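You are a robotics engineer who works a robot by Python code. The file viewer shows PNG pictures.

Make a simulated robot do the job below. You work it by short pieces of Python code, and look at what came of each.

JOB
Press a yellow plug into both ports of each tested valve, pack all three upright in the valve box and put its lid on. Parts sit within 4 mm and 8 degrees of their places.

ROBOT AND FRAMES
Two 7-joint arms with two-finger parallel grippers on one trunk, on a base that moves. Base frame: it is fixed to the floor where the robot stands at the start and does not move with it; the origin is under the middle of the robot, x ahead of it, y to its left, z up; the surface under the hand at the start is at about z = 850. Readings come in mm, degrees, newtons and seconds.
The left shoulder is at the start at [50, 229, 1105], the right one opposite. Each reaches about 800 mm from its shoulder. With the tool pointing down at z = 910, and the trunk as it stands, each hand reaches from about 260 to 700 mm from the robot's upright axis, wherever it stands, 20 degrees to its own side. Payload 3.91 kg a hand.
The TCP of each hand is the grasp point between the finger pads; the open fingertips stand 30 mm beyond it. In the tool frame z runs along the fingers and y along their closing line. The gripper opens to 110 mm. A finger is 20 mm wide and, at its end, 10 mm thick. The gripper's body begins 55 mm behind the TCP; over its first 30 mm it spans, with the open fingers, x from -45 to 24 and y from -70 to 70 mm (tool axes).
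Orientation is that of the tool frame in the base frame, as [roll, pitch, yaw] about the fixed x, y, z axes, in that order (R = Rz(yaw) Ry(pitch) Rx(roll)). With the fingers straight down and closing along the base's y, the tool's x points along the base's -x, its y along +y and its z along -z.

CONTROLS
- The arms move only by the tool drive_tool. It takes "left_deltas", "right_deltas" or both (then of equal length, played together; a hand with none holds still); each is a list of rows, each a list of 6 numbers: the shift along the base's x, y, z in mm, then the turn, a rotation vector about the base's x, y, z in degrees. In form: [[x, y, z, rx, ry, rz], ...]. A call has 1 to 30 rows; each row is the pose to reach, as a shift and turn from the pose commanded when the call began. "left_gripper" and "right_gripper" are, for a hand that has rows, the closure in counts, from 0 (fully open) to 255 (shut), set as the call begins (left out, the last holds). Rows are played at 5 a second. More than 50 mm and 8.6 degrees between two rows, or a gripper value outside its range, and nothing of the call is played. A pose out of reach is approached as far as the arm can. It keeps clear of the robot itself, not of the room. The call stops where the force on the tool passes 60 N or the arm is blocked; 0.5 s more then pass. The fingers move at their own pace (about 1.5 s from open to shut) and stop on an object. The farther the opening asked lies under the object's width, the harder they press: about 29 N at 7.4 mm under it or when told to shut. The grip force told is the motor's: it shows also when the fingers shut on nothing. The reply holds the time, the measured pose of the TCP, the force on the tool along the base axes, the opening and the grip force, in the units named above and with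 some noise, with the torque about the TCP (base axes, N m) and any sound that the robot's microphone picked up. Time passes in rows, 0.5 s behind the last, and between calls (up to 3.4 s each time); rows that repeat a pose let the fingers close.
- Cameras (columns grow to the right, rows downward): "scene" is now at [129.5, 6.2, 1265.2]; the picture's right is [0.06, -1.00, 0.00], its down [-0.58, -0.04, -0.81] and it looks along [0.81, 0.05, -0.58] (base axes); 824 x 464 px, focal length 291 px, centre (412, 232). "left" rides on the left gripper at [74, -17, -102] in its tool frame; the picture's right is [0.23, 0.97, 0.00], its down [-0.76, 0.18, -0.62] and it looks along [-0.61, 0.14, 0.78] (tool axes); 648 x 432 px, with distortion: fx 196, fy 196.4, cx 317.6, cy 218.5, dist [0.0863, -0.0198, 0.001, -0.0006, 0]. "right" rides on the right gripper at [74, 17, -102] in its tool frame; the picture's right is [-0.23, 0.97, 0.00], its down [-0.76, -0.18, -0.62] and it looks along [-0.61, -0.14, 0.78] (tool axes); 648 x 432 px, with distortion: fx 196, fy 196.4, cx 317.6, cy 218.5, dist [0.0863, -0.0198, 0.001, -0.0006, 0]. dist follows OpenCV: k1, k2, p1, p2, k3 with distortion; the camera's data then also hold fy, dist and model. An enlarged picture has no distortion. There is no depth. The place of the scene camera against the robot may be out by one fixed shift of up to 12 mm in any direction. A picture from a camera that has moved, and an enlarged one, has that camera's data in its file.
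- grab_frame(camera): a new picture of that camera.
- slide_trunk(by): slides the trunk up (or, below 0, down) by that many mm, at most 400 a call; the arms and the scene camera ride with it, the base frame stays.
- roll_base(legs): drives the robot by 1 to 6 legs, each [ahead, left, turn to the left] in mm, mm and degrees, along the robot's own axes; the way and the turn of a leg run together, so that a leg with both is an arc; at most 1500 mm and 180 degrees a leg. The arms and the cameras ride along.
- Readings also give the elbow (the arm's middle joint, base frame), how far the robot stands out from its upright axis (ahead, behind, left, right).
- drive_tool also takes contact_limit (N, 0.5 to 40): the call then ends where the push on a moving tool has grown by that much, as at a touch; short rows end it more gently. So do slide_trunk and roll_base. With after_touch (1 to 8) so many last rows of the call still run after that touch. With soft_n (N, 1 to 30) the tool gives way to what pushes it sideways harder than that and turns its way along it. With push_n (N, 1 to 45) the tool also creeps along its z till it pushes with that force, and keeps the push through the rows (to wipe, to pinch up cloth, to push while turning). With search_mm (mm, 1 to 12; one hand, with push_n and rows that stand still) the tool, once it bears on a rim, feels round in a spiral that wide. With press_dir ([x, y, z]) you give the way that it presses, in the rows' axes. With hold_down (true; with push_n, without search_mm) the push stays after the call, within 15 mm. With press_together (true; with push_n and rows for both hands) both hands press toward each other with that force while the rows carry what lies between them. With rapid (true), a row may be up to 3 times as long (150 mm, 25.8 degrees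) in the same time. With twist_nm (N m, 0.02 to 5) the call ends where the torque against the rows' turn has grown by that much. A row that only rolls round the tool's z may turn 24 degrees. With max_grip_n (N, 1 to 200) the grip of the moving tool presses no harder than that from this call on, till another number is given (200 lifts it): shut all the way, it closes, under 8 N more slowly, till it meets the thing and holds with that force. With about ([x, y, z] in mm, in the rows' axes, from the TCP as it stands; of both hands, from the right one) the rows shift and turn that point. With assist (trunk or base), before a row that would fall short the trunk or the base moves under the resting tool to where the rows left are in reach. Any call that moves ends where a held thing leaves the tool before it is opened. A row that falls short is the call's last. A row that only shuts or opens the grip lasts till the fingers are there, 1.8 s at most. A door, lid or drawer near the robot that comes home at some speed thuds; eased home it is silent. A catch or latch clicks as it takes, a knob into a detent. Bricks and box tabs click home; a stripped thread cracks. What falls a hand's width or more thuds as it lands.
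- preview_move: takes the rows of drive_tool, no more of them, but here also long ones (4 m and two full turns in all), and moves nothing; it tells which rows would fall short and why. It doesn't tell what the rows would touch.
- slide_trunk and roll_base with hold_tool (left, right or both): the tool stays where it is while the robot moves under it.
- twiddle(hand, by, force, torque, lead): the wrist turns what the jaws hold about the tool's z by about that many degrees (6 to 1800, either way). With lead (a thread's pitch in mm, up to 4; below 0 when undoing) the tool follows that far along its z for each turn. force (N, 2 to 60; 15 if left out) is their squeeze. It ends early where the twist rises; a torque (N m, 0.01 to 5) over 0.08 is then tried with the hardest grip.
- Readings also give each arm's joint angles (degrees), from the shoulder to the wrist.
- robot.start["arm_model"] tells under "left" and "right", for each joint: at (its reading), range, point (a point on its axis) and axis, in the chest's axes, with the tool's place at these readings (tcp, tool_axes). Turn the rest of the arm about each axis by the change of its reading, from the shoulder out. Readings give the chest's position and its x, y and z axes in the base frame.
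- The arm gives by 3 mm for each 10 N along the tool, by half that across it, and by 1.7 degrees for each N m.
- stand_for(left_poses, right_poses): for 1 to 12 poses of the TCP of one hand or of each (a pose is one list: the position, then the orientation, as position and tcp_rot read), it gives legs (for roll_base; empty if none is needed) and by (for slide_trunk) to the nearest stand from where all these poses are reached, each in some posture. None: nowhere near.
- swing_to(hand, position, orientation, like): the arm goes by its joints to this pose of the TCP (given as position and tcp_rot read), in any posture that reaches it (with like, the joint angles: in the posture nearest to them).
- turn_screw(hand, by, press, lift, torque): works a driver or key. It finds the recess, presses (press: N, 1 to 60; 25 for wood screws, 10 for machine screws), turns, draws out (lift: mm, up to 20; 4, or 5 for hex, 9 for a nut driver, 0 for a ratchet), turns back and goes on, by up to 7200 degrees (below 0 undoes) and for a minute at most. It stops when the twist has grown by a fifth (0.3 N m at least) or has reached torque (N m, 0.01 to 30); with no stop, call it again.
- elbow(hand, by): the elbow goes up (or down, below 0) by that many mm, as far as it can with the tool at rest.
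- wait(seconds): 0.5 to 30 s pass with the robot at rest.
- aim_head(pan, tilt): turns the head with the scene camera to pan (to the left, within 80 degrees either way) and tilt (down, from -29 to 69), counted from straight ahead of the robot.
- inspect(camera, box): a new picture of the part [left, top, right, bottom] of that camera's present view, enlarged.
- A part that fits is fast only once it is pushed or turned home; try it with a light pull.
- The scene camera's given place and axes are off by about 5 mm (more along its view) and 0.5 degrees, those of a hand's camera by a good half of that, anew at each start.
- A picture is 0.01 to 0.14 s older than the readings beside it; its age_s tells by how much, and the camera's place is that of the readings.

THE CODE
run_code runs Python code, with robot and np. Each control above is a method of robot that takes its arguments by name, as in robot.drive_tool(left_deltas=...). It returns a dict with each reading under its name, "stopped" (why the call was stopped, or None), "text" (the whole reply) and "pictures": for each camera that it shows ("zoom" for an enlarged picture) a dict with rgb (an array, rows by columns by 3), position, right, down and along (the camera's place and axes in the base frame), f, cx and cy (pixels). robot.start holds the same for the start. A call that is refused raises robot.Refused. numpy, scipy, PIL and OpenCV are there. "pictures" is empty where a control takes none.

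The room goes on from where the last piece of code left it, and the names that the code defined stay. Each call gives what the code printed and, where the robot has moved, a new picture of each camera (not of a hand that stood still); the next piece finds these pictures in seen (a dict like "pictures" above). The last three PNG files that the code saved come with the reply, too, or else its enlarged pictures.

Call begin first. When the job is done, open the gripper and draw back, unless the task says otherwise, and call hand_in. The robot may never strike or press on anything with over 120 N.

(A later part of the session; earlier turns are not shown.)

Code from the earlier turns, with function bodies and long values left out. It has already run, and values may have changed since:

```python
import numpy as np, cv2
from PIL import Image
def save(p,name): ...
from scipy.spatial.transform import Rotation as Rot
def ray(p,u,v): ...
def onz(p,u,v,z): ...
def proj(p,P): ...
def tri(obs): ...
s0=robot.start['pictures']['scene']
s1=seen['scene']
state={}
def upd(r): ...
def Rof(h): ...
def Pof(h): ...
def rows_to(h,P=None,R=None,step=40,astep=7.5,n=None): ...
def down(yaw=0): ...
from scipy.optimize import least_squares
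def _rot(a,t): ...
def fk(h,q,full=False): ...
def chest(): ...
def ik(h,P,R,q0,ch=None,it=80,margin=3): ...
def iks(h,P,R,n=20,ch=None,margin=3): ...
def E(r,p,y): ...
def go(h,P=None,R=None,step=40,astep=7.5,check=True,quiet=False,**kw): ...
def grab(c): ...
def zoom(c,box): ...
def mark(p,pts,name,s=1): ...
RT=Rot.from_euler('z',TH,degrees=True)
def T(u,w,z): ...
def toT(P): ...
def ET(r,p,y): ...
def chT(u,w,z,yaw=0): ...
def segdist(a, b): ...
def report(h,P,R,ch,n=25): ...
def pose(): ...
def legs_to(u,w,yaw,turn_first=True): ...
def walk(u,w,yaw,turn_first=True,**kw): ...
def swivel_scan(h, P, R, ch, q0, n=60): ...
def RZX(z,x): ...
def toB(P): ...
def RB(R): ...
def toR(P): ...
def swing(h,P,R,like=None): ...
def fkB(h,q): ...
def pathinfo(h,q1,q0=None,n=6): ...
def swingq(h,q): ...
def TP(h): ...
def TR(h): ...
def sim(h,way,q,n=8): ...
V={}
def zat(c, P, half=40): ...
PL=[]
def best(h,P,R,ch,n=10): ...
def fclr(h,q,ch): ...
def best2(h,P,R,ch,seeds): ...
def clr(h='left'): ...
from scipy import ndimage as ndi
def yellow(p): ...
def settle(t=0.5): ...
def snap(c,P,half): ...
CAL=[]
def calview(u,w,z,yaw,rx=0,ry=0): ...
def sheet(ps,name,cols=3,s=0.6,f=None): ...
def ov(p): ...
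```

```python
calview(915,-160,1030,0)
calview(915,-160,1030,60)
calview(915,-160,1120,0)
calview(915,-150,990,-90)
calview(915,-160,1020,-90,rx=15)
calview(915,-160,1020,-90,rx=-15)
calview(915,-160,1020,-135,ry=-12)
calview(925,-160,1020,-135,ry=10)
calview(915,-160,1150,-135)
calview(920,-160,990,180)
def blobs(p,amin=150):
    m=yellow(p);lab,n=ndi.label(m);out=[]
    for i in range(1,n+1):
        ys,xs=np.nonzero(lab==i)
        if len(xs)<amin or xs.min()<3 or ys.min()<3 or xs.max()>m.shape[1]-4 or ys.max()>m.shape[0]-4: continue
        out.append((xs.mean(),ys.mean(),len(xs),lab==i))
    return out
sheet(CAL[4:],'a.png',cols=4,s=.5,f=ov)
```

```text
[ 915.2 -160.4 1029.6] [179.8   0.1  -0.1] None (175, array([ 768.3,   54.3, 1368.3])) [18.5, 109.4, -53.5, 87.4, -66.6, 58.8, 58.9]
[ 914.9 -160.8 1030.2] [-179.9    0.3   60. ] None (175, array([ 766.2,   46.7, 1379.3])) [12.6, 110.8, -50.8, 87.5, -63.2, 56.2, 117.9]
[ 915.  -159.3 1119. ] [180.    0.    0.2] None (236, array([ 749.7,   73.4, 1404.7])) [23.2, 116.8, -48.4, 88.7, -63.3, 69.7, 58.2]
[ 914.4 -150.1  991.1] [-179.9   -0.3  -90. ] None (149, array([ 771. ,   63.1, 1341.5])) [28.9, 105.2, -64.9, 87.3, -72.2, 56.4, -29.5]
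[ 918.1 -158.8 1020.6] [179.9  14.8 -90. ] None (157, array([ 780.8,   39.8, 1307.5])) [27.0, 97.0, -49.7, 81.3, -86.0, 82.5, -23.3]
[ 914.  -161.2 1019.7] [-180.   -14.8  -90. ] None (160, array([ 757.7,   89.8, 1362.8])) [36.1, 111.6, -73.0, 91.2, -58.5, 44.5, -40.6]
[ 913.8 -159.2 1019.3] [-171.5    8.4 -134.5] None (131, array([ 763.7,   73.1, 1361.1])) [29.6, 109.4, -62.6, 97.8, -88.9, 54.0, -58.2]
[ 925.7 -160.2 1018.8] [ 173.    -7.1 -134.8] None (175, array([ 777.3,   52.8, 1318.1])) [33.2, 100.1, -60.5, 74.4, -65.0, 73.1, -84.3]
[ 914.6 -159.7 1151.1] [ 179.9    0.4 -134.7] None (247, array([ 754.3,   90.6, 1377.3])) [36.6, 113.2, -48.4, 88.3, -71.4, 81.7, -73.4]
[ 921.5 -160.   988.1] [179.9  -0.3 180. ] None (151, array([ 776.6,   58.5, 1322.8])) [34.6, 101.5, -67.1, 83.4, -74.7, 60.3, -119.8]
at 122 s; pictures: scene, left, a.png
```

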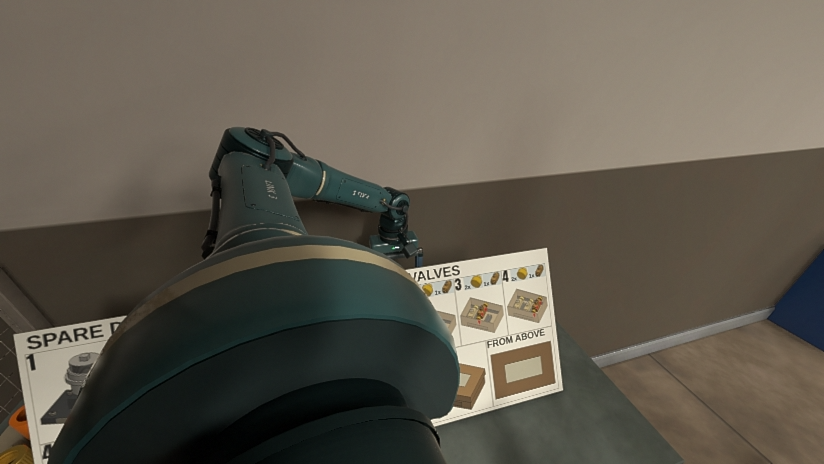

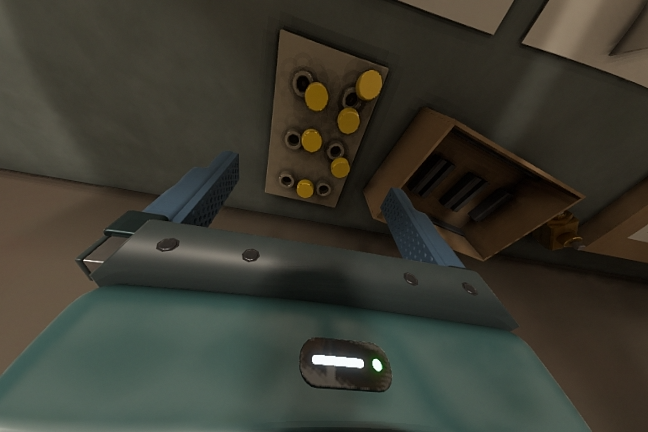

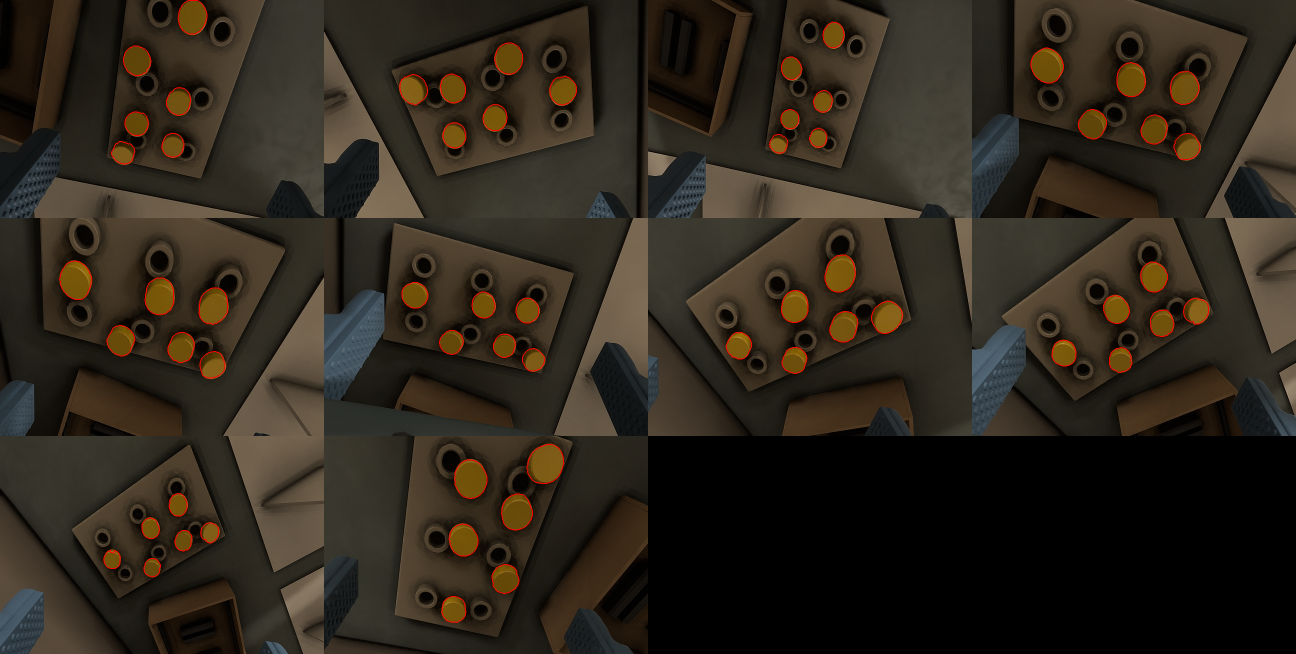

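```python
np.set_printoptions(precision=2,suppress=True)
CC={'left':np.zeros(6),'right':np.zeros(6)}
def corr(p,x):
    # x: translation (tool frame, mm), rotation (tool frame, deg)
    R=p['R'];dR=R*Rot.from_rotvec(x[3:6],degrees=True)*R.inv();q=dict(p)
    q['position']=np.array(p['position'])+R.apply(x[:3])
    for k in('right','down','along'): q[k]=dR.apply(np.array(p[k]))
    return q
ang=np.linspace(0,2*np.pi,48,endpoint=False)
def cylpts(C,r,h,axis=np.array([0,0,1.])):
    a=np.cross(axis,[1,0.3,0.1]);a/=np.linalg.norm(a);b=np.cross(axis,a)
    ring=r*(np.outer(np.cos(ang),a)+np.outer(np.sin(ang),b))
    return np.vstack([C+ring+axis*h/2,C+ring-axis*h/2])
DIRS=np.c_[np.cos(ang[::3]),np.sin(ang[::3])]
def support(mask):
    ys,xs=np.nonzero(mask&~ndi.binary_erosion(mask));return (np.c_[xs,ys]@DIRS.T).max(0)+0.3
OBS=[]
for i,p in enumerate(CAL):
    for b in blobs(p):
        d=[np.linalg.norm(proj(p,T(*(P-[0,0,4])))-b[:2]) for P in PL];j=int(np.argmin(d))
        if d[j]<25: OBS.append((i,j,support(b[3])))
print(len(OBS))
def res(x):
    cs=[corr(p,x[:6]) for p in CAL];out=[]
    for i,j,s in OBS:
        C=T(*x[8+3*j:11+3*j]);uv=proj(cs[i],cylpts(C,x[6],x[7]))
        out.append(((uv@DIRS.T).max(0)-s)*np.linalg.norm(C-cs[i]['position'])/cs[i]['f'])
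    return np.concatenate(out)
x0=np.r_[np.zeros(6),11,8,(np.array(PL)-[0,0,4]).ravel()]
print('before',res(x0).std())
s=least_squares(res,x0,loss='soft_l1',f_scale=0.3);print(s.x[:8]);print(s.x[8:].reshape(-1,3));print(res(s.x).std())
rr=res(s.x).reshape(-1,16)
print([round(float(rr[[k for k,o in enumerate(OBS) if o[0]==i]].std()),2) for i in range(len(CAL))])
CC['left']=s.x[:6].copy();PLG=s.x[8:].reshape(-1,3).copy()
```

```text
70
before 5.408791241783436
[-3.13  2.61  0.29 -0.2  -0.18  0.23 10.5   7.58]
[[ 860.38 -125.15  874.94]
 [ 878.2  -169.06  876.37]
 [ 890.49 -133.76  875.43]
 [ 916.66 -165.53  875.22]
 [ 938.59 -127.38  875.46]
 [ 974.9  -161.64  875.04]]
0.6891907068723858
[0.37, 0.43, 0.45, 0.75, 0.51, 1.53, 0.63, 0.4, 0.43, 0.96, 0.99, 0.77, 0.43, 0.5]
at 122 s; pictures: none, as the robot has not moved
```

```python
rr=res(s.x).reshape(-1,16)
for i in range(len(CAL)):
    ks=[k for k,o in enumerate(OBS) if o[0]==i]
    sh=np.array([np.linalg.lstsq(np.c_[DIRS,np.ones(16)],rr[k],rcond=None)[0] for k in ks])
    print(i,[OBS[k][1] for k in ks],'mean',sh.mean(0),'sd',sh.std(0),CAL[i].get('age_s'))
p=CAL[0];R=p['R'];print(R.inv().apply(p['position']-p['tcp']),p['cx'],p['cy'],p['f'],p['rgb'].shape)
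for p in CAL: print(p['R'].inv().apply(p['position']-p['tcp']),end=' ')
```

```text
0 [0, 1, 2, 3, 4, 5] mean [-0.02  0.22 -0.09] sd [0.09 0.13 0.09] 0.025
1 [2, 1, 4, 3, 5] mean [ 0.18 -0.03 -0.02] sd [0.2  0.16 0.24] 0.03
2 [1, 2, 0] mean [ 0.42 -0.    0.22] sd [0.11 0.12 0.02] 0.026
3 [5, 3, 1, 4, 2, 0] mean [-0.15  0.89 -0.03] sd [0.24 0.11 0.12] 0.031
4 [2, 1, 0] mean [-0.05  0.46  0.28] sd [0.04 0.1  0.18] 0.021
5 [3, 1] mean [-1.35  1.65  0.3 ] sd [0.09 0.05 0.01] 0.044
6 [3, 2, 1, 0] mean [-0.4  -0.34  0.27] sd [0.16 0.22 0.25] 0.034
7 [5, 3, 1, 4, 2, 0] mean [-0.3  -0.08  0.05] sd [0.14 0.13 0.09] 0.042
8 [3, 1, 4, 2, 0] mean [ 0.13 -0.25 -0.1 ] sd [0.2  0.1  0.14] 0.028
9 [5, 3, 1, 4, 2, 0] mean [-0.84 -0.95  0.03] sd [0.16 0.16 0.1 ] 0.015
10 [1, 3, 0, 2, 5, 4] mean [ 0.7  -1.07 -0.04] sd [0.14 0.25 0.09] 0.021
11 [1, 3, 0, 2, 5, 4] mean [ 0.93 -0.07 -0.12] sd [0.25 0.21 0.12] 0.041
12 [1, 3, 0, 2, 5, 4] mean [-0.02  0.11 -0.01] sd [0.09 0.1  0.14] 0.028
13 [0, 1, 2, 3, 4, 5] mean [-0.22  0.46 -0.08] sd [0.1  0.15 0.1 ] 0.033
[  72.62  -17.27 -101.61] 299.0 451.5 578.7 (436, 648, 3)
[  72.62  -17.27 -101.61] [  74.19  -18.69 -101.5 ] [  72.02  -17.19 -102.59] [  73.97  -17.43 -101.83] [  74.06  -17.7  -102.59] [  75.15  -17.19 -101.77] [  73.41  -17.66 -103.9 ] [  72.47  -15.89 -103.29] [  72.91  -16.13 -102.24] [  72.27  -14.93 -102.85] [  72.98  -16.46 -101.85] [  74.98  -17.37 -104.31] [  74.55  -16.22 -100.75] [  73.88  -17.32 -102.04]
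at 122 s; pictures: none, as the robot has not moved
```

```python
go('left',T(915,-160,1020),ET(180,0,200))
for i in range(6):
    r=robot.grab_frame(camera='left');g=r['pictures']['left']
    print([k for k in r.keys()] if i==0 else '',g['position'],g['along']*100,[np.round(b[:2],2) for b in blobs(g,50)][:2])
    settle();print('   ',state['t'],Pof('left'),state['left_tcp_rot'],Rof('left').inv().apply(g['position']-Pof('left')),state['chest position'])
```

```text
left stop: None P [849.0, -373.4, 1019.2] R [-179.9, 0.2, -174.1] F [-0.8, -0.1, 0.2] w 109.9 q [34.3, 105.6, -63.7, 88.0, -74.7, 62.7, -97.7]
['stopped', 'text', 'taken', 'pictures'] [ 777.3 -398.5 1123.8] [ 59.2   20.34 -77.99] [array([326.21, 101.63]), array([367.86, 110.31])]
    123.2 [ 849.2 -373.2 1019.2] [-179.9, 0.2, -174.2] [  73.72  -18.09 -104.83] [235.4, -58.7, 1282.4]
 [ 777.4 -398.2 1123.7] [ 59.2   20.24 -78.02] [array([326.14, 101.37]), array([367.84, 109.93])]
    123.7 [ 849.1 -373.3 1019.2] [-179.9, 0.2, -174.2] [  73.48  -17.71 -104.73] [235.4, -58.6, 1282.4]
 [ 777.4 -398.3 1123.7] [ 59.2   20.2  -78.03] [array([326.11, 101.52]), array([367.99, 109.91])]
    124.2 [ 849.1 -373.3 1019.1] [-179.9, 0.2, -174.2] [  73.49  -17.81 -104.83] [235.4, -58.6, 1282.4]
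 [ 777.4 -398.3 1123.7] [ 59.19  20.2  -78.03] [array([326.1, 101.4]), array([367.94, 109.86])]
    124.7 [ 849.1 -373.3 1019.1] [-179.9, 0.2, -174.2] [  73.49  -17.81 -104.83] [235.4, -58.6, 1282.4]
 [ 777.4 -398.3 1123.7] [ 59.2   20.2  -78.03] [array([326.04, 101.45]), array([367.95, 110.09])]
    125.2 [ 849.1 -373.3 1019.1] [-179.9, 0.2, -174.2] [  73.49  -17.81 -104.83] [235.4, -58.6, 1282.4]
 [ 777.4 -398.2 1123.7] [ 59.2   20.2  -78.02] [array([326.03, 101.32]), array([367.95, 109.96])]
    125.7 [ 849.1 -373.3 1019.2] [-179.9, 0.2, -174.2] [  73.48  -17.71 -104.73] [235.4, -58.6, 1282.4]
at 126 s; pictures: scene, left
```

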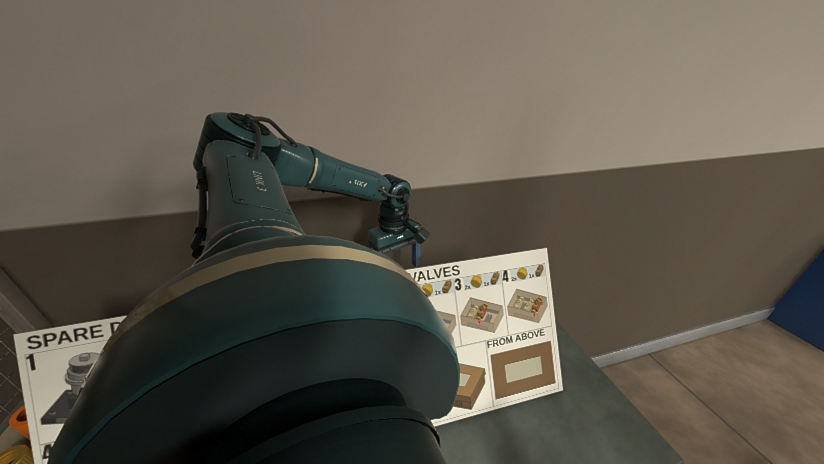

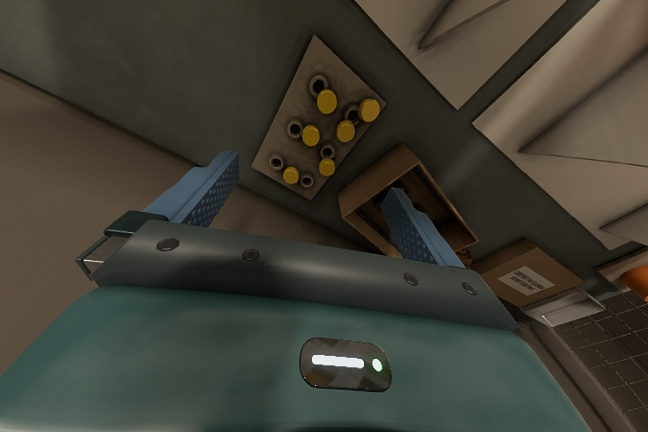

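```python
Ms=[Rot.from_matrix(p['R'].as_matrix().T@np.c_[p['right'],p['down'],p['along']]) for p in CAL]
Mm=Rot.concatenate(Ms).mean();print([np.round((m*Mm.inv()).as_rotvec(degrees=True),2) for m in Ms])
tm=np.mean([p['R'].inv().apply(p['position']-p['tcp']) for p in CAL],0);print(tm)
CAL0=list(CAL)
def fromtcp(p,a=1,b=1):
    q=dict(p);q['position']=(1-a)*np.array(p['position'])+a*(p['tcp']+p['R'].apply(tm))
    M0=Rot.from_matrix(np.c_[p['right'],p['down'],p['along']]);M1=p['R']*Mm
    M=(Rot.from_rotvec(b*(M1*M0.inv()).as_rotvec())*M0).as_matrix();q['right'],q['down'],q['along']=M.T;return q
for a,b in((0,0),(1,1),(.5,.5),(1,0),(0,1)):
    CAL=[fromtcp(p,a,b) for p in CAL0]
    s2_=least_squares(res,s.x,loss='soft_l1',f_scale=0.3);print(a,b,s2_.x[:8],res(s2_.x).std())
CAL=CAL0
```

```text
[array([ 0.03,  0.12, -0.02]), array([ 0.05, -0.12, -0.  ]), array([ 0.05, -0.03,  0.02]), array([-0.03, -0.05, -0.12]), array([ 0.06, -0.01,  0.04]), array([-0.12,  0.08,  0.06]), array([-0.23,  0.06,  0.02]), array([ 0.03, -0.06,  0.02]), array([ 0.04, -0.11,  0.02]), array([-0.01,  0.03,  0.  ]), array([ 0.09, -0.03,  0.14]), array([-0.  , -0.05, -0.15]), array([-0.02,  0.03, -0.02]), array([ 0.05,  0.14, -0.01])]
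[  73.53  -16.96 -102.37]
0 0 [-3.09  2.62  0.29 -0.2  -0.19  0.24 10.5   7.59] 0.6863509146955018
1 1 [-4.7  -0.1  -1.02 -0.5   0.26 -0.21 10.64  8.16] 0.6647778944968759
0.5 0.5 [-3.98  1.28 -0.16 -0.37  0.05  0.08 10.55  7.8 ] 0.5212152959718793
1 0 [-5.52  1.67 -1.33 -0.25  0.3   0.06 10.5   7.9 ] 0.7500399050803433
0 1 [-3.01  0.89  1.03 -0.45 -0.15 -0.11 10.53  7.91] 0.6767940926287102
at 126 s; pictures: none, as the robot has not moved
```

```python
CAL=[fromtcp(p,.5,.5) for p in CAL0]
s=least_squares(res,s.x,loss='soft_l1',f_scale=0.3);PLG=s.x[8:].reshape(-1,3).copy();print(PLG)
NOM={'left':(tm.copy(),Mm)}
CAM={'left':(tm+s.x[:3],Rot.from_rotvec(s.x[3:6],degrees=True)*Mm)}
def camT(p,h='left'):
    t,M=CAM[h];q=dict(p);q['position']=t;q['right'],q['down'],q['along']=M.as_matrix().T;return q
def toolpose(p,h='left'):
    t0,M0=NOM[h];Rc=Rot.from_matrix(np.c_[p['right'],p['down'],p['along']])*M0.inv()
    R=Rot.concatenate([Rc,p['R']]).mean();P=.5*(np.array(p['position'])-R.apply(t0))+.5*p['tcp'];return P,R
def camW(p,h='left'):
    # corrected camera, in TABLE frame
    P,R=toolpose(p,h);P=toT(P);R=RT.inv()*R;t,M=CAM[h];q=dict(p);q['position']=P+R.apply(t);q['right'],q['down'],q['along']=(R*M).as_matrix().T;return q
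def grip(h,c,n=2,**kw):
    r=upd(robot.drive_tool(**{h+'_deltas':[[0]*6]*n,h+'_gripper':int(c)},**kw));return r
def shot(h,box=None):
    settle();z=dict(grab(h) if box is None else zoom(h,box));z['tcp']=Pof(h);z['R']=Rof(h);z['w']=state[h+'_width'];return z
def fingerpts(w):
    return [[x,sg*(w/2+t),30] for sg in(1,-1) for x in(-10,10) for t in(0,10)]
def draw(p,pts,col=(255,0,0),im=None,r=2):
    im=np.array(p['rgb']) if im is None else im
    for P in pts:
        u,v=proj(p,P)
        if abs(u)<5000 and abs(v)<5000: cv2.circle(im,(int(round(u*8)),int(round(v*8))),r*8,col,-1,cv2.LINE_AA,3)
    return im
FS=[]
for c_ in(0,128,190,240):
    grip('left',c_,n=8);z=shot('left',[210,120,420,260] if c_<100 else [250,140,370,220]);FS.append(z);print(c_,z['w'])
sheet(FS,'a.png',cols=2,s=1,f=lambda p:draw(camT(p),fingerpts(p['w'])))
```

```text
[[ 860.48 -125.16  873.45]
 [ 878.48 -169.26  875.11]
 [ 890.84 -133.6   873.58]
 [ 917.21 -165.64  873.92]
 [ 939.43 -127.    873.36]
 [ 976.02 -161.52  873.  ]]
0 109.9
128 54.2
190 28.4
240 6.7
at 136 s; pictures: scene, left, a.png
```

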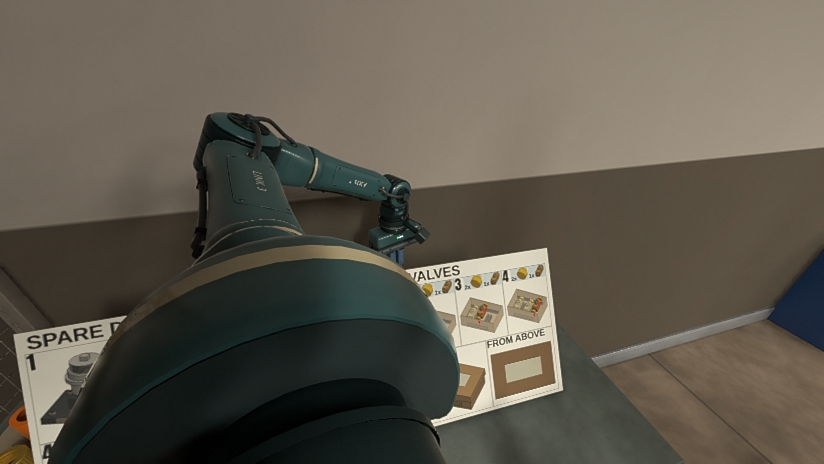

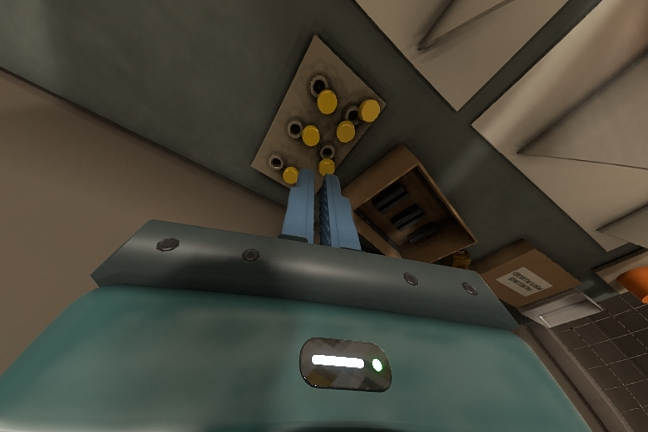

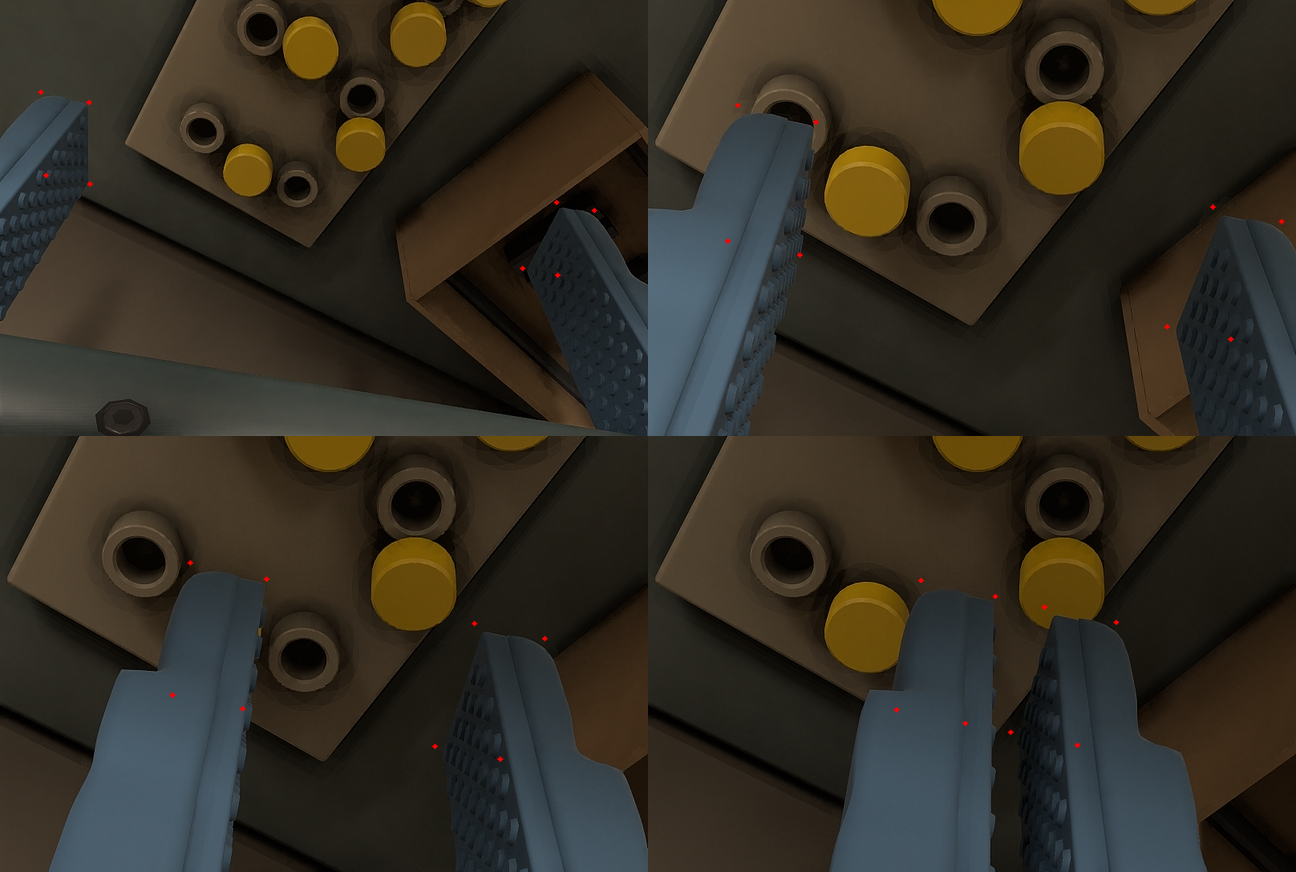

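```python
go('left',T(915,-160,1220),ET(180,0,200),left_gripper=110)
walk(245,280,-80)
print(TP('left'),clr())
go('left',T(930,180,1220),ET(180,0,200))
go('left',T(940,180,1030),ET(180,0,200));print(clr())
def sat(h,PT,half):
    settle();z=dict(zat(h,T(*PT),half));z['tcp']=Pof(h);z['R']=Rof(h);z['w']=state[h+'_width'];return z
V['v3b']=sat('left',[963,195,875],45);save(V['v3b'],'a.png')
```

```text
left stop: None P [850.2, -375.3, 1224.1] R [180.0, -0.1, -173.7] F [-0.5, 0.2, -0.1] w 62.4 q [35.8, 113.5, -35.3, 83.4, -71.4, 94.8, -99.3]
walk stop: None pose [242.85 287.42 -80.5 ] dt 2.3 chest [302.2, 220.3, 1281.5]
[ 913.18  124.42 1225.1 ] (264, array([ 750.81,  377.02, 1382.62]))
left stop: None P [946.3, -44.8, 1216.1] R [-179.9, -0.1, -173.6] F [-0.8, -0.6, -0.1] w 62.4 q [43.4, 119.9, -48.7, 83.7, -68.6, 91.1, -107.5]
left stop: None P [954.5, -46.5, 1030.5] R [180.0, -0.2, -174.1] F [0.4, -0.1, -0.7] w 62.4 q [44.0, 110.3, -75.5, 84.8, -70.7, 62.9, -108.3]
(181, array([ 758.04,  384.06, 1349.4 ]))
at 144 s; pictures: scene, right, left, a.png
```

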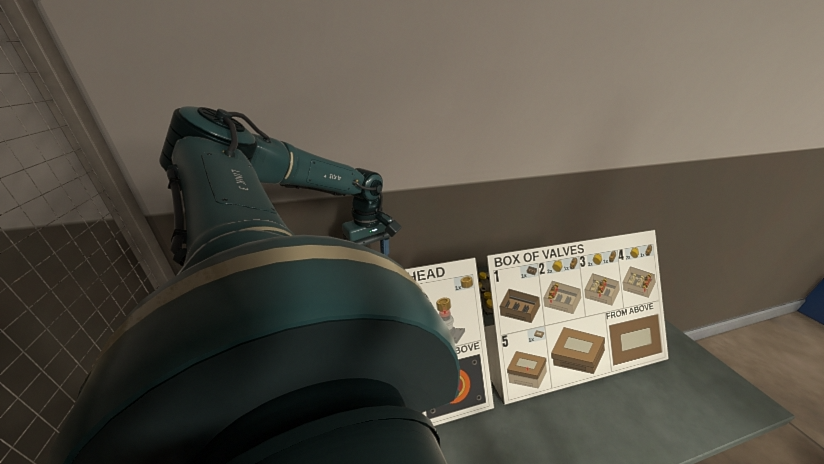

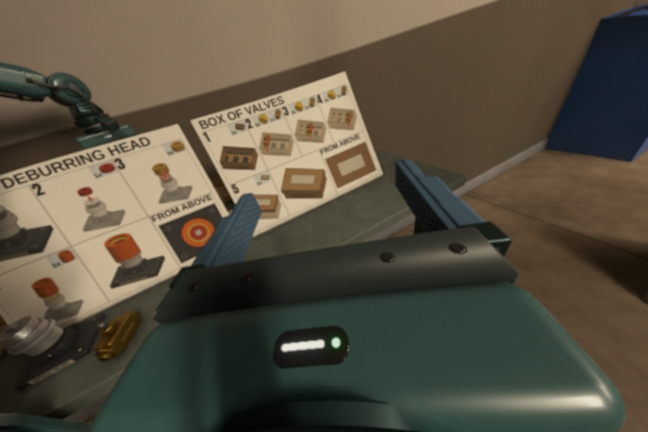

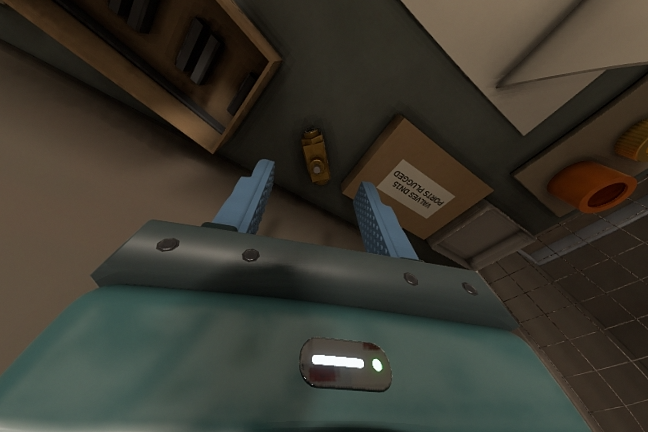

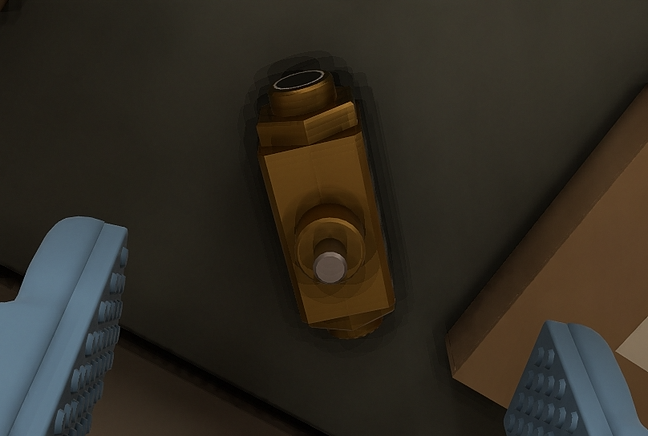

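```python
go('left',T(950,190,1000),ET(180,0,290),quiet=True)
V['v3c']=sat('left',[963,195,875],45);save(V['v3c'],'a.png')
go('left',T(950,190,1000),ET(180,0,20),quiet=True)
V['v3d']=sat('left',[963,195,875],45);save(V['v3d'],'b.png')
print(clr(),state['left_joint angles'])
```

```text
(175, array([ 765.55,  355.57, 1357.61])) [26.0, 108.6, -69.8, 80.3, -61.3, 54.0, 66.2]
at 150 s; pictures: scene, left, a.png, b.png
```

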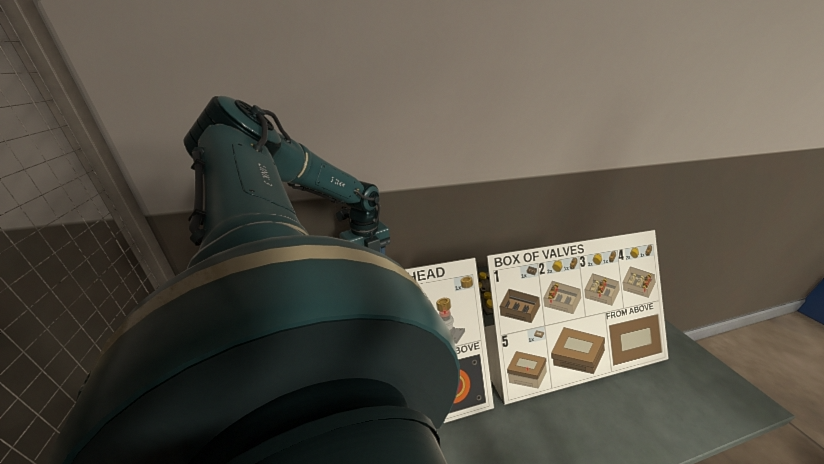

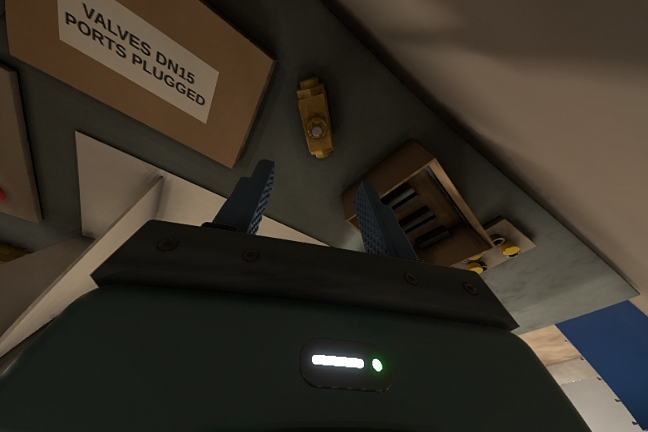

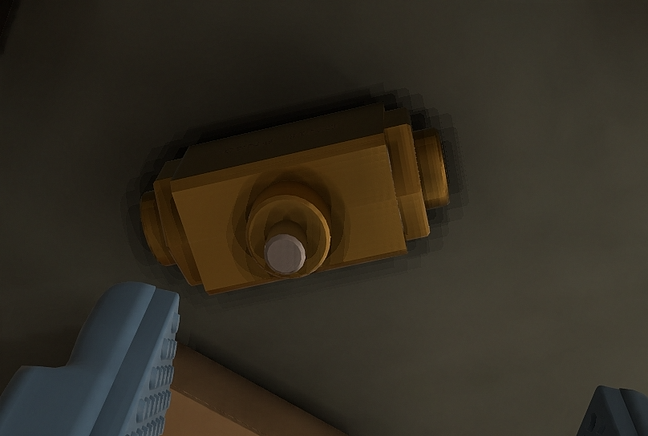

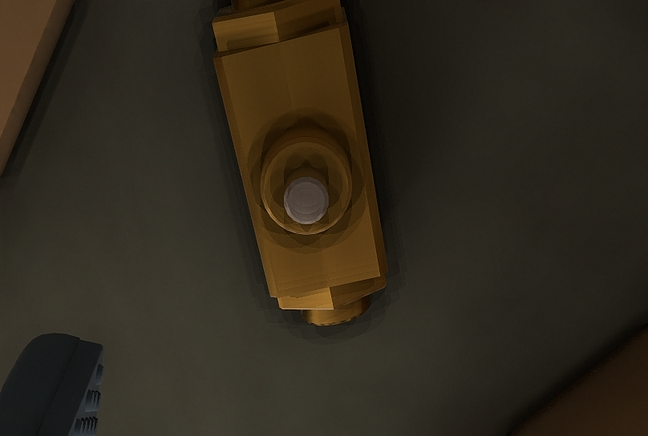

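```python
b,c_,d=[camW(V[k]) for k in('v3b','v3c','v3d')]
print('stem',tri([(b,329.5,267),(c_,285,254),(d,306,201)]))
print('neck',tri([(b,331,249),(c_,290,237),(d,306,187)]))
cs=[tri([(b,264,155),(c_,386,145),(d,380,276)]),tri([(b,355,136),(c_,403,250),(d,276,297)]),tri([(b,391,308),(c_,207,291),(d,222,56)]),tri([(b,308,323),(c_,173,192),(d,340,27)])]
for x in cs:print(x)
C4=np.array([x[0] for x in cs]);print([np.linalg.norm(C4[i]-C4[i-1]) for i in range(4)],C4.mean(0))
dv=(C4[2]+C4[3]-C4[0]-C4[1])/2;print(np.degrees(np.arctan2(dv[1],dv[0])))
ctr=C4.mean(0);ax=dv/np.linalg.norm(dv);ax[2]=0
o,dd=ray(b,299,80)
# port centre: closest point of ray to vertical mid-plane is ill-posed; list candidates
for z in(862,864,866,868): 
    P=onz(b,299,80,z);print(z,(P-ctr)@ax,(P-ctr)@np.cross([0,0,1],ax))
print('bore',np.linalg.norm(onz(b,275,86,865)-onz(b,323,74,865)),np.linalg.norm(onz(b,272,87,865)-onz(b,326,73,865)))
for uv in[(448,168),(141,228)]:
    P=onz(c_,*uv,866);print((P-ctr)@ax)
print(tri([(c_,384,103),(b,257,152)]))
```

```text
stem (array([966.5 , 200.55, 904.06]), [0.5, 0.8, 0.5])
neck (array([966.22, 200.64, 893.2 ]), [0.7, 0.9, 0.8])
(array([957.43, 174.67, 883.31]), [0.4, 0.9, 0.7])
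(array([940.75, 192.04, 883.25]), [0.3, 0.5, 0.4])
(array([975.52, 226.82, 883.51]), [1.1, 1.1, 0.9])
(array([992.52, 209.68, 883.45]), [0.6, 1.0, 0.8])
[np.float64(49.56499670856841), np.float64(24.08300086294011), np.float64(49.18669066431322), np.float64(24.142611881079688)] [966.55 200.8  883.38]
44.97374112128578
862 -35.190003625105625 -0.4186774639474939
864 -35.68747281012613 -0.2544965055620154
866 -36.18494199514666 -0.09031554717655357
868 -36.682411180167165 0.07386541120892486
bore 13.200396289684779 14.882399954462258
-38.54257363475082
39.20299189060277
(array([960.68, 171.86, 873.04]), [2.5, 2.5])
at 150 s; pictures: none, as the robot has not moved
```

```python
g=shot('left');gw=camW(g)
print('table back edge',[onz(gw,*uv,851) for uv in[(330,5),(500,168),(638,293)]])
o1=V['o1']
print('baseboard',[toT(onz(o1,*uv,0)) for uv in[(5,82),(100,87)]],[toT(onz(o1,*uv,850)) for uv in[(148,164),(340,173)]])
print([toT(onz(seen['scene'],*uv,0)) for uv in[(690,331),(800,297)]])
# dado line: intersect planes from two cameras
def linefit(pairs):
    A=[];B=[]
    for p,uvs,isT in pairs:
        for uv in uvs:
            o,d=ray(p,*uv)
            if not isT:o=toT(o);d=toT(d)
            n=np.array([d[2],-d[0]]);n/=np.linalg.norm(n);A.append(n);B.append(n@o[[0,2]])
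    x=np.linalg.lstsq(np.array(A),np.array(B),rcond=None)[0];return x,np.array(A)@x-B
print('dado',linefit([(o1,[(5,270),(70,272),(560,275),(640,269)],False),(s0,[(560,67),(690,74),(820,82)],False),(s1,[(520,120),(650,131),(820,147)],False)]))
print('card top',linefit([(s0,[(548,113),(680,122),(820,132)],False),(s1,[(508,176),(723,199)],False),(seen['scene'],[(487,256),(654,230)],False),(seen['right'],[(191,120),(346,71)],False)]))
```

```text
table back edge [array([1043.56,  236.39,  851.  ]), array([1043.36,  -33.08,  851.  ]), array([1041.4 , -541.17,  851.  ])]
baseboard [array([ 1036.55, -1792.65,     0.  ]), array([ 1030.58, -1319.11,     0.  ])] [array([1041.5 , -570.69,  850.  ]), array([1035.83, -103.72,  850.  ])]
[array([ 1120.62, -1788.59,     0.  ]), array([ 1144.97, -2879.02,     0.  ])]
dado (array([1001.39, 1175.18]), array([  8.7 ,   9.57,  -2.81, -13.2 ,   4.07,  -0.92,  -6.87,   5.56,
         1.65,  -6.19]))
card top (array([ 779.54, 1115.34]), array([ 6.27,  6.64,  6.29,  1.44,  1.71, -1.69, -5.03, -6.95, -9.41]))
at 151 s; pictures: scene
```

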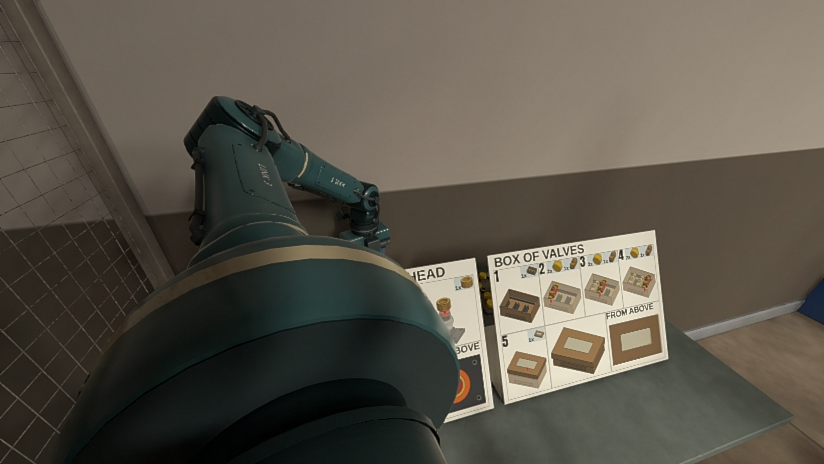

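```python
W1=g
go('left',T(930,180,1020),ET(180,0,290),quiet=True)
W2=shot('left')
def big(p,name,s=2,gain=1.6):
    im=np.clip(np.asarray(p['rgb']).astype(float)*gain,0,255).astype(np.uint8);Image.fromarray(cv2.resize(im,None,fx=s,fy=s,interpolation=cv2.INTER_CUBIC)).save(name)
big(W1,'a.png');big(W2,'b.png')
```

```text
at 154 s; pictures: scene, left, a.png, b.png
```

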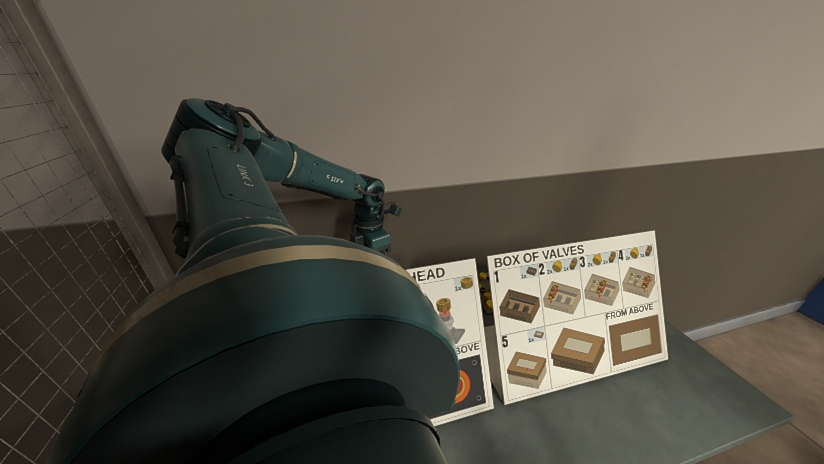

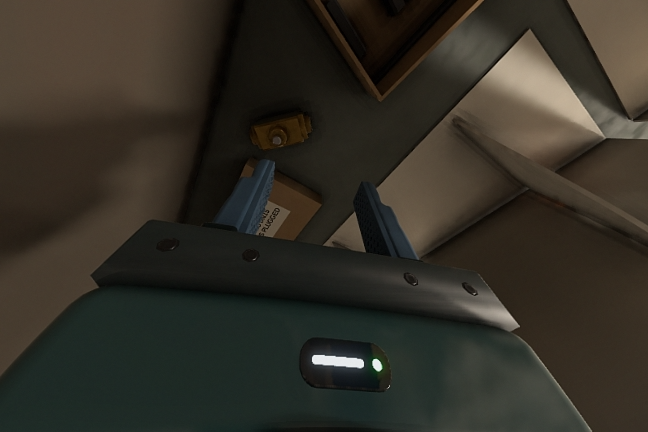

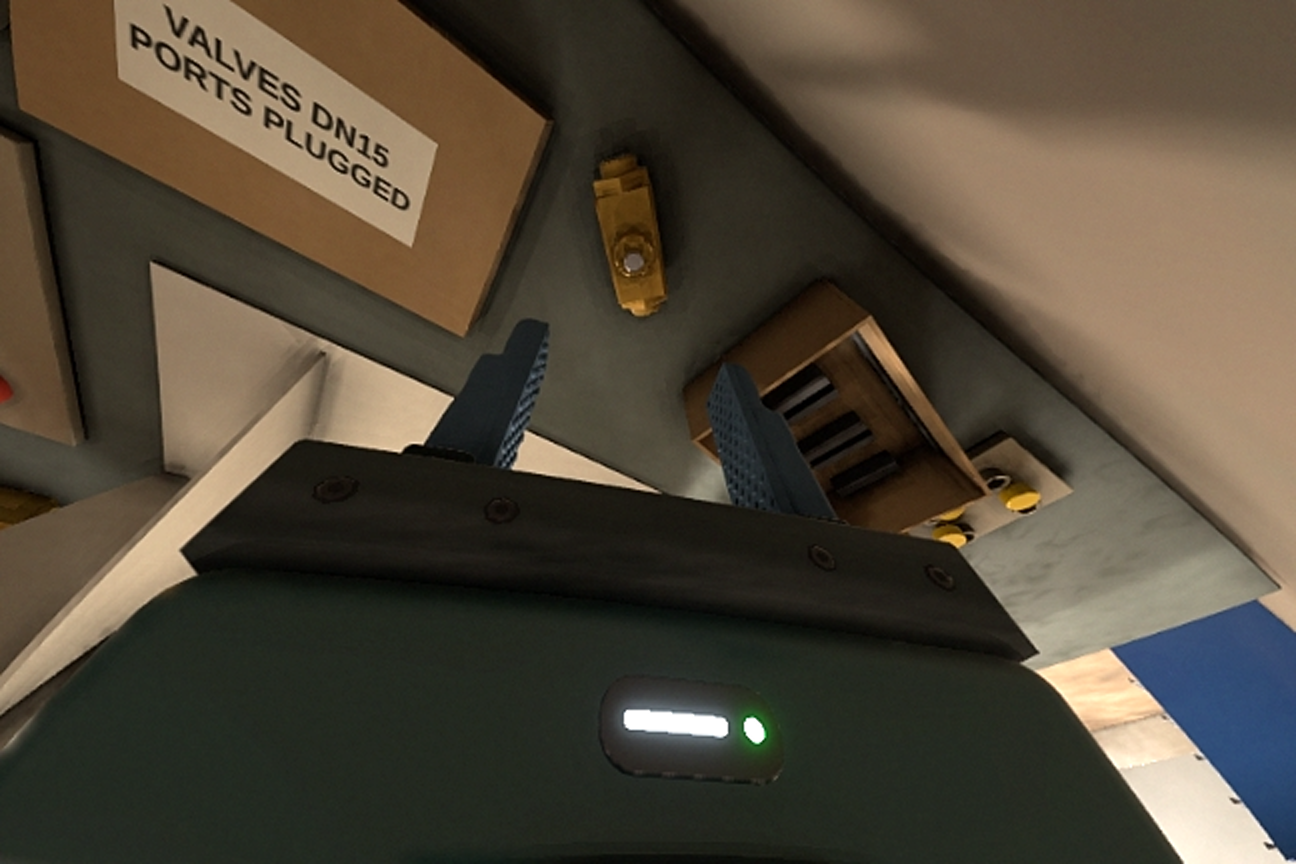

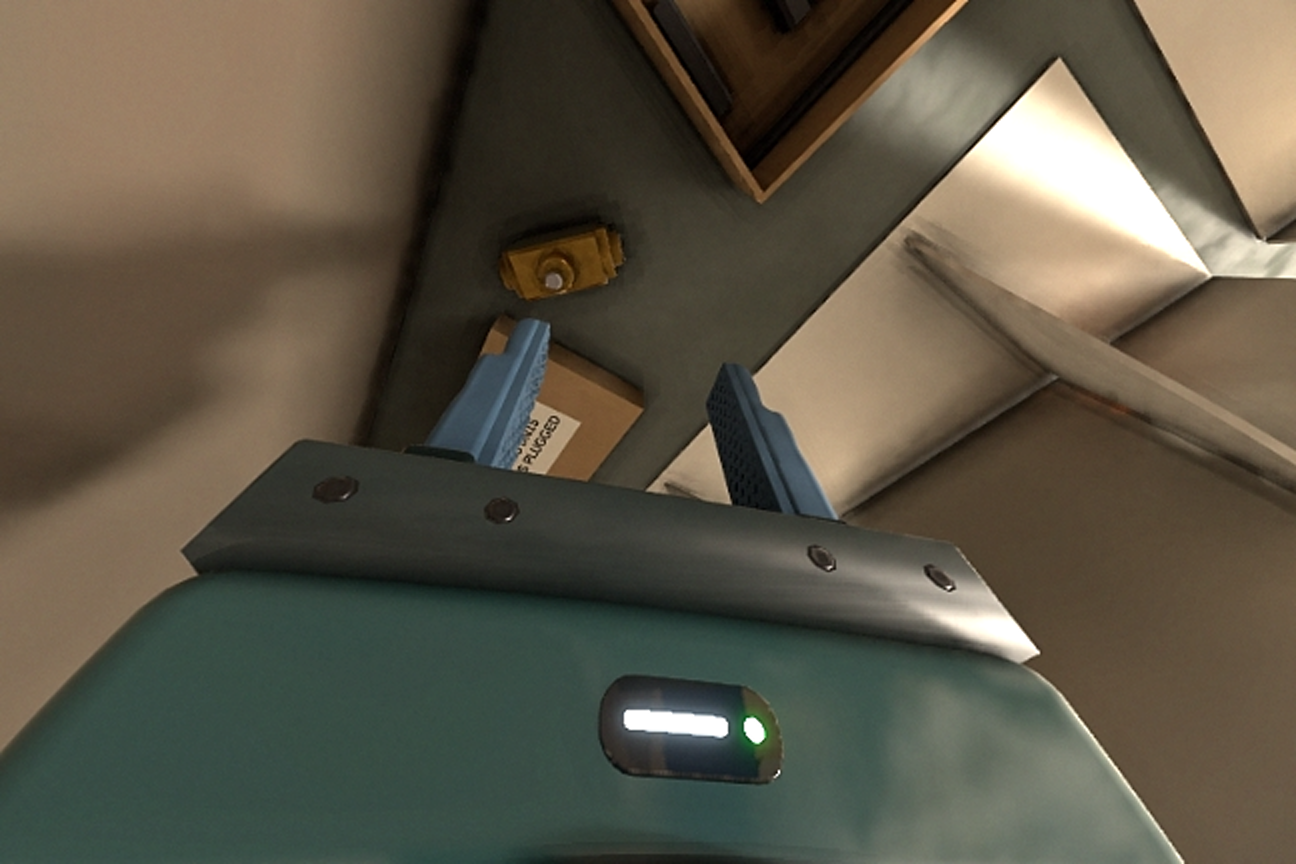

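```python
def fine(h,P,R,tol=0.9,it=3,**kw):
    for i in range(it):
        if np.linalg.norm(Pof(h)-P)<tol and (R*Rof(h).inv()).magnitude()<0.008: break
        r=go(h,P,R,check=False,quiet=True,**kw)
        if r['stopped']: print('fine stopped',r['stopped']);break
    return toT(Pof(h)-P)
def tipT(tip,R):  # TCP (base) for fingertip centre at table-frame tip
    return T(*tip)-30*R.as_matrix()[:,2]
R3=ET(180,20,225)
go('left',tipT([966.5,200.8,965],R3),R3,left_gripper=135);print(clr())
go('left',tipT([966.5,200.8,912],R3),R3,contact_limit=8);print(clr(),fine('left',tipT([966.5,200.8,912],R3),R3))
z=shot('left',[240,110,400,230]);zw=camW(z)
def valvepts(c,a):
    Rz=E(0,0,a);return [np.array(c)+Rz.apply(p) for p in[[24.7,12,0],[24.7,-12,0],[-24.7,12,0],[-24.7,-12,0],[0,0,20.7]]]
Image.fromarray(draw(zw,valvepts([966.5,200.8,883.4],45))).save('a.png')
```

```text
left stop: None P [976.9, -41.4, 993.4] R [179.7, 19.9, -148.7] F [-0.6, -0.6, 0.2] w 51.8 q [30.4, 105.1, -68.5, 87.1, -93.7, 61.9, -64.0]
(145, array([ 769.96,  351.73, 1341.37]))
left stop: None P [976.7, -39.4, 938.0] R [-179.8, 19.9, -148.9] F [0.1, -0.7, 0.2] w 51.8 q [27.4, 98.8, -71.7, 82.8, -96.6, 55.5, -61.1]
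(119, array([ 778.03,  335.02, 1311.84])) [ 0.81 -0.05  1.11]
at 161 s; pictures: scene, left, a.png
```

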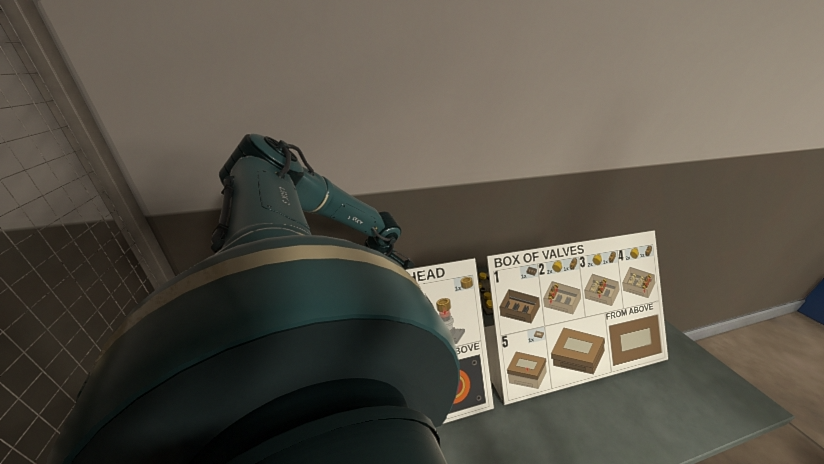

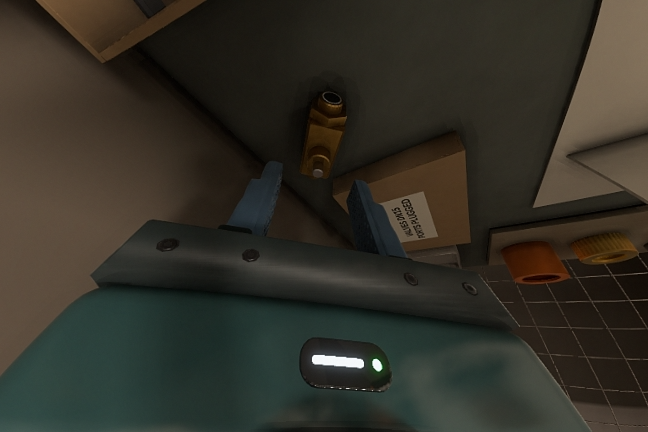

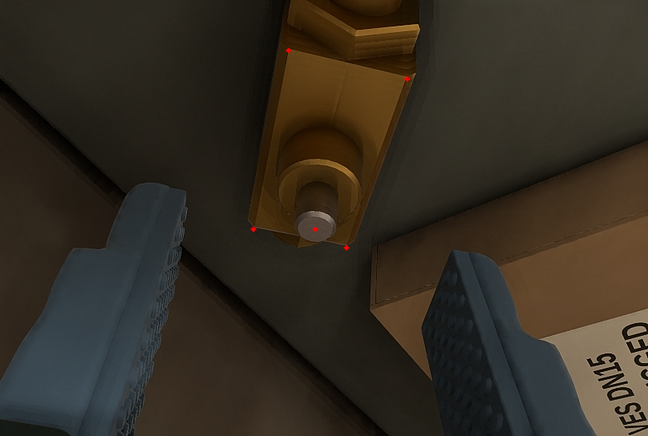

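```python
V['v3e']=sat('left',[945,179,870],30);save(V['v3e'],'a.png')
r=go('left',tipT([966.5,200.8,868],R3),R3,step=10,contact_limit=6);print(clr())
if not r['stopped']:
    print(fine('left',tipT([966.5,200.8,868],R3),R3,it=1))
    r=grip('left',255,n=6);print(state['left_width'],state['left_grasp_force'],state['left_wrist_force'])
    r=go('left',Pof('left')+[0,0,50],step=15);settle(1);print(state['left_width'],state['left_wrist_force'],state['left_wrist_torque'])
```

```text
left stop: None P [976.8, -41.5, 897.4] R [-179.9, 20.2, -148.8] F [0.1, -0.2, -0.2] w 51.8 q [25.5, 92.9, -72.6, 77.5, -98.3, 52.9, -59.9]
(104, array([ 781.91,  320.92, 1282.97]))
[ 0.67 -0.3   0.11]
27.8 29.5 [0.2, -0.8, 1.0]
left stop: None P [978.3, -40.6, 947.3] R [-179.9, 20.1, -148.7] F [0.6, 0.7, -4.5] w 27.8 q [26.8, 99.6, -70.0, 83.3, -96.0, 56.9, -61.4]
27.8 [-0.7, -0.1, -3.3] [-0.05, 0.06, 0.01]
at 169 s; pictures: scene, right, left, a.png
```

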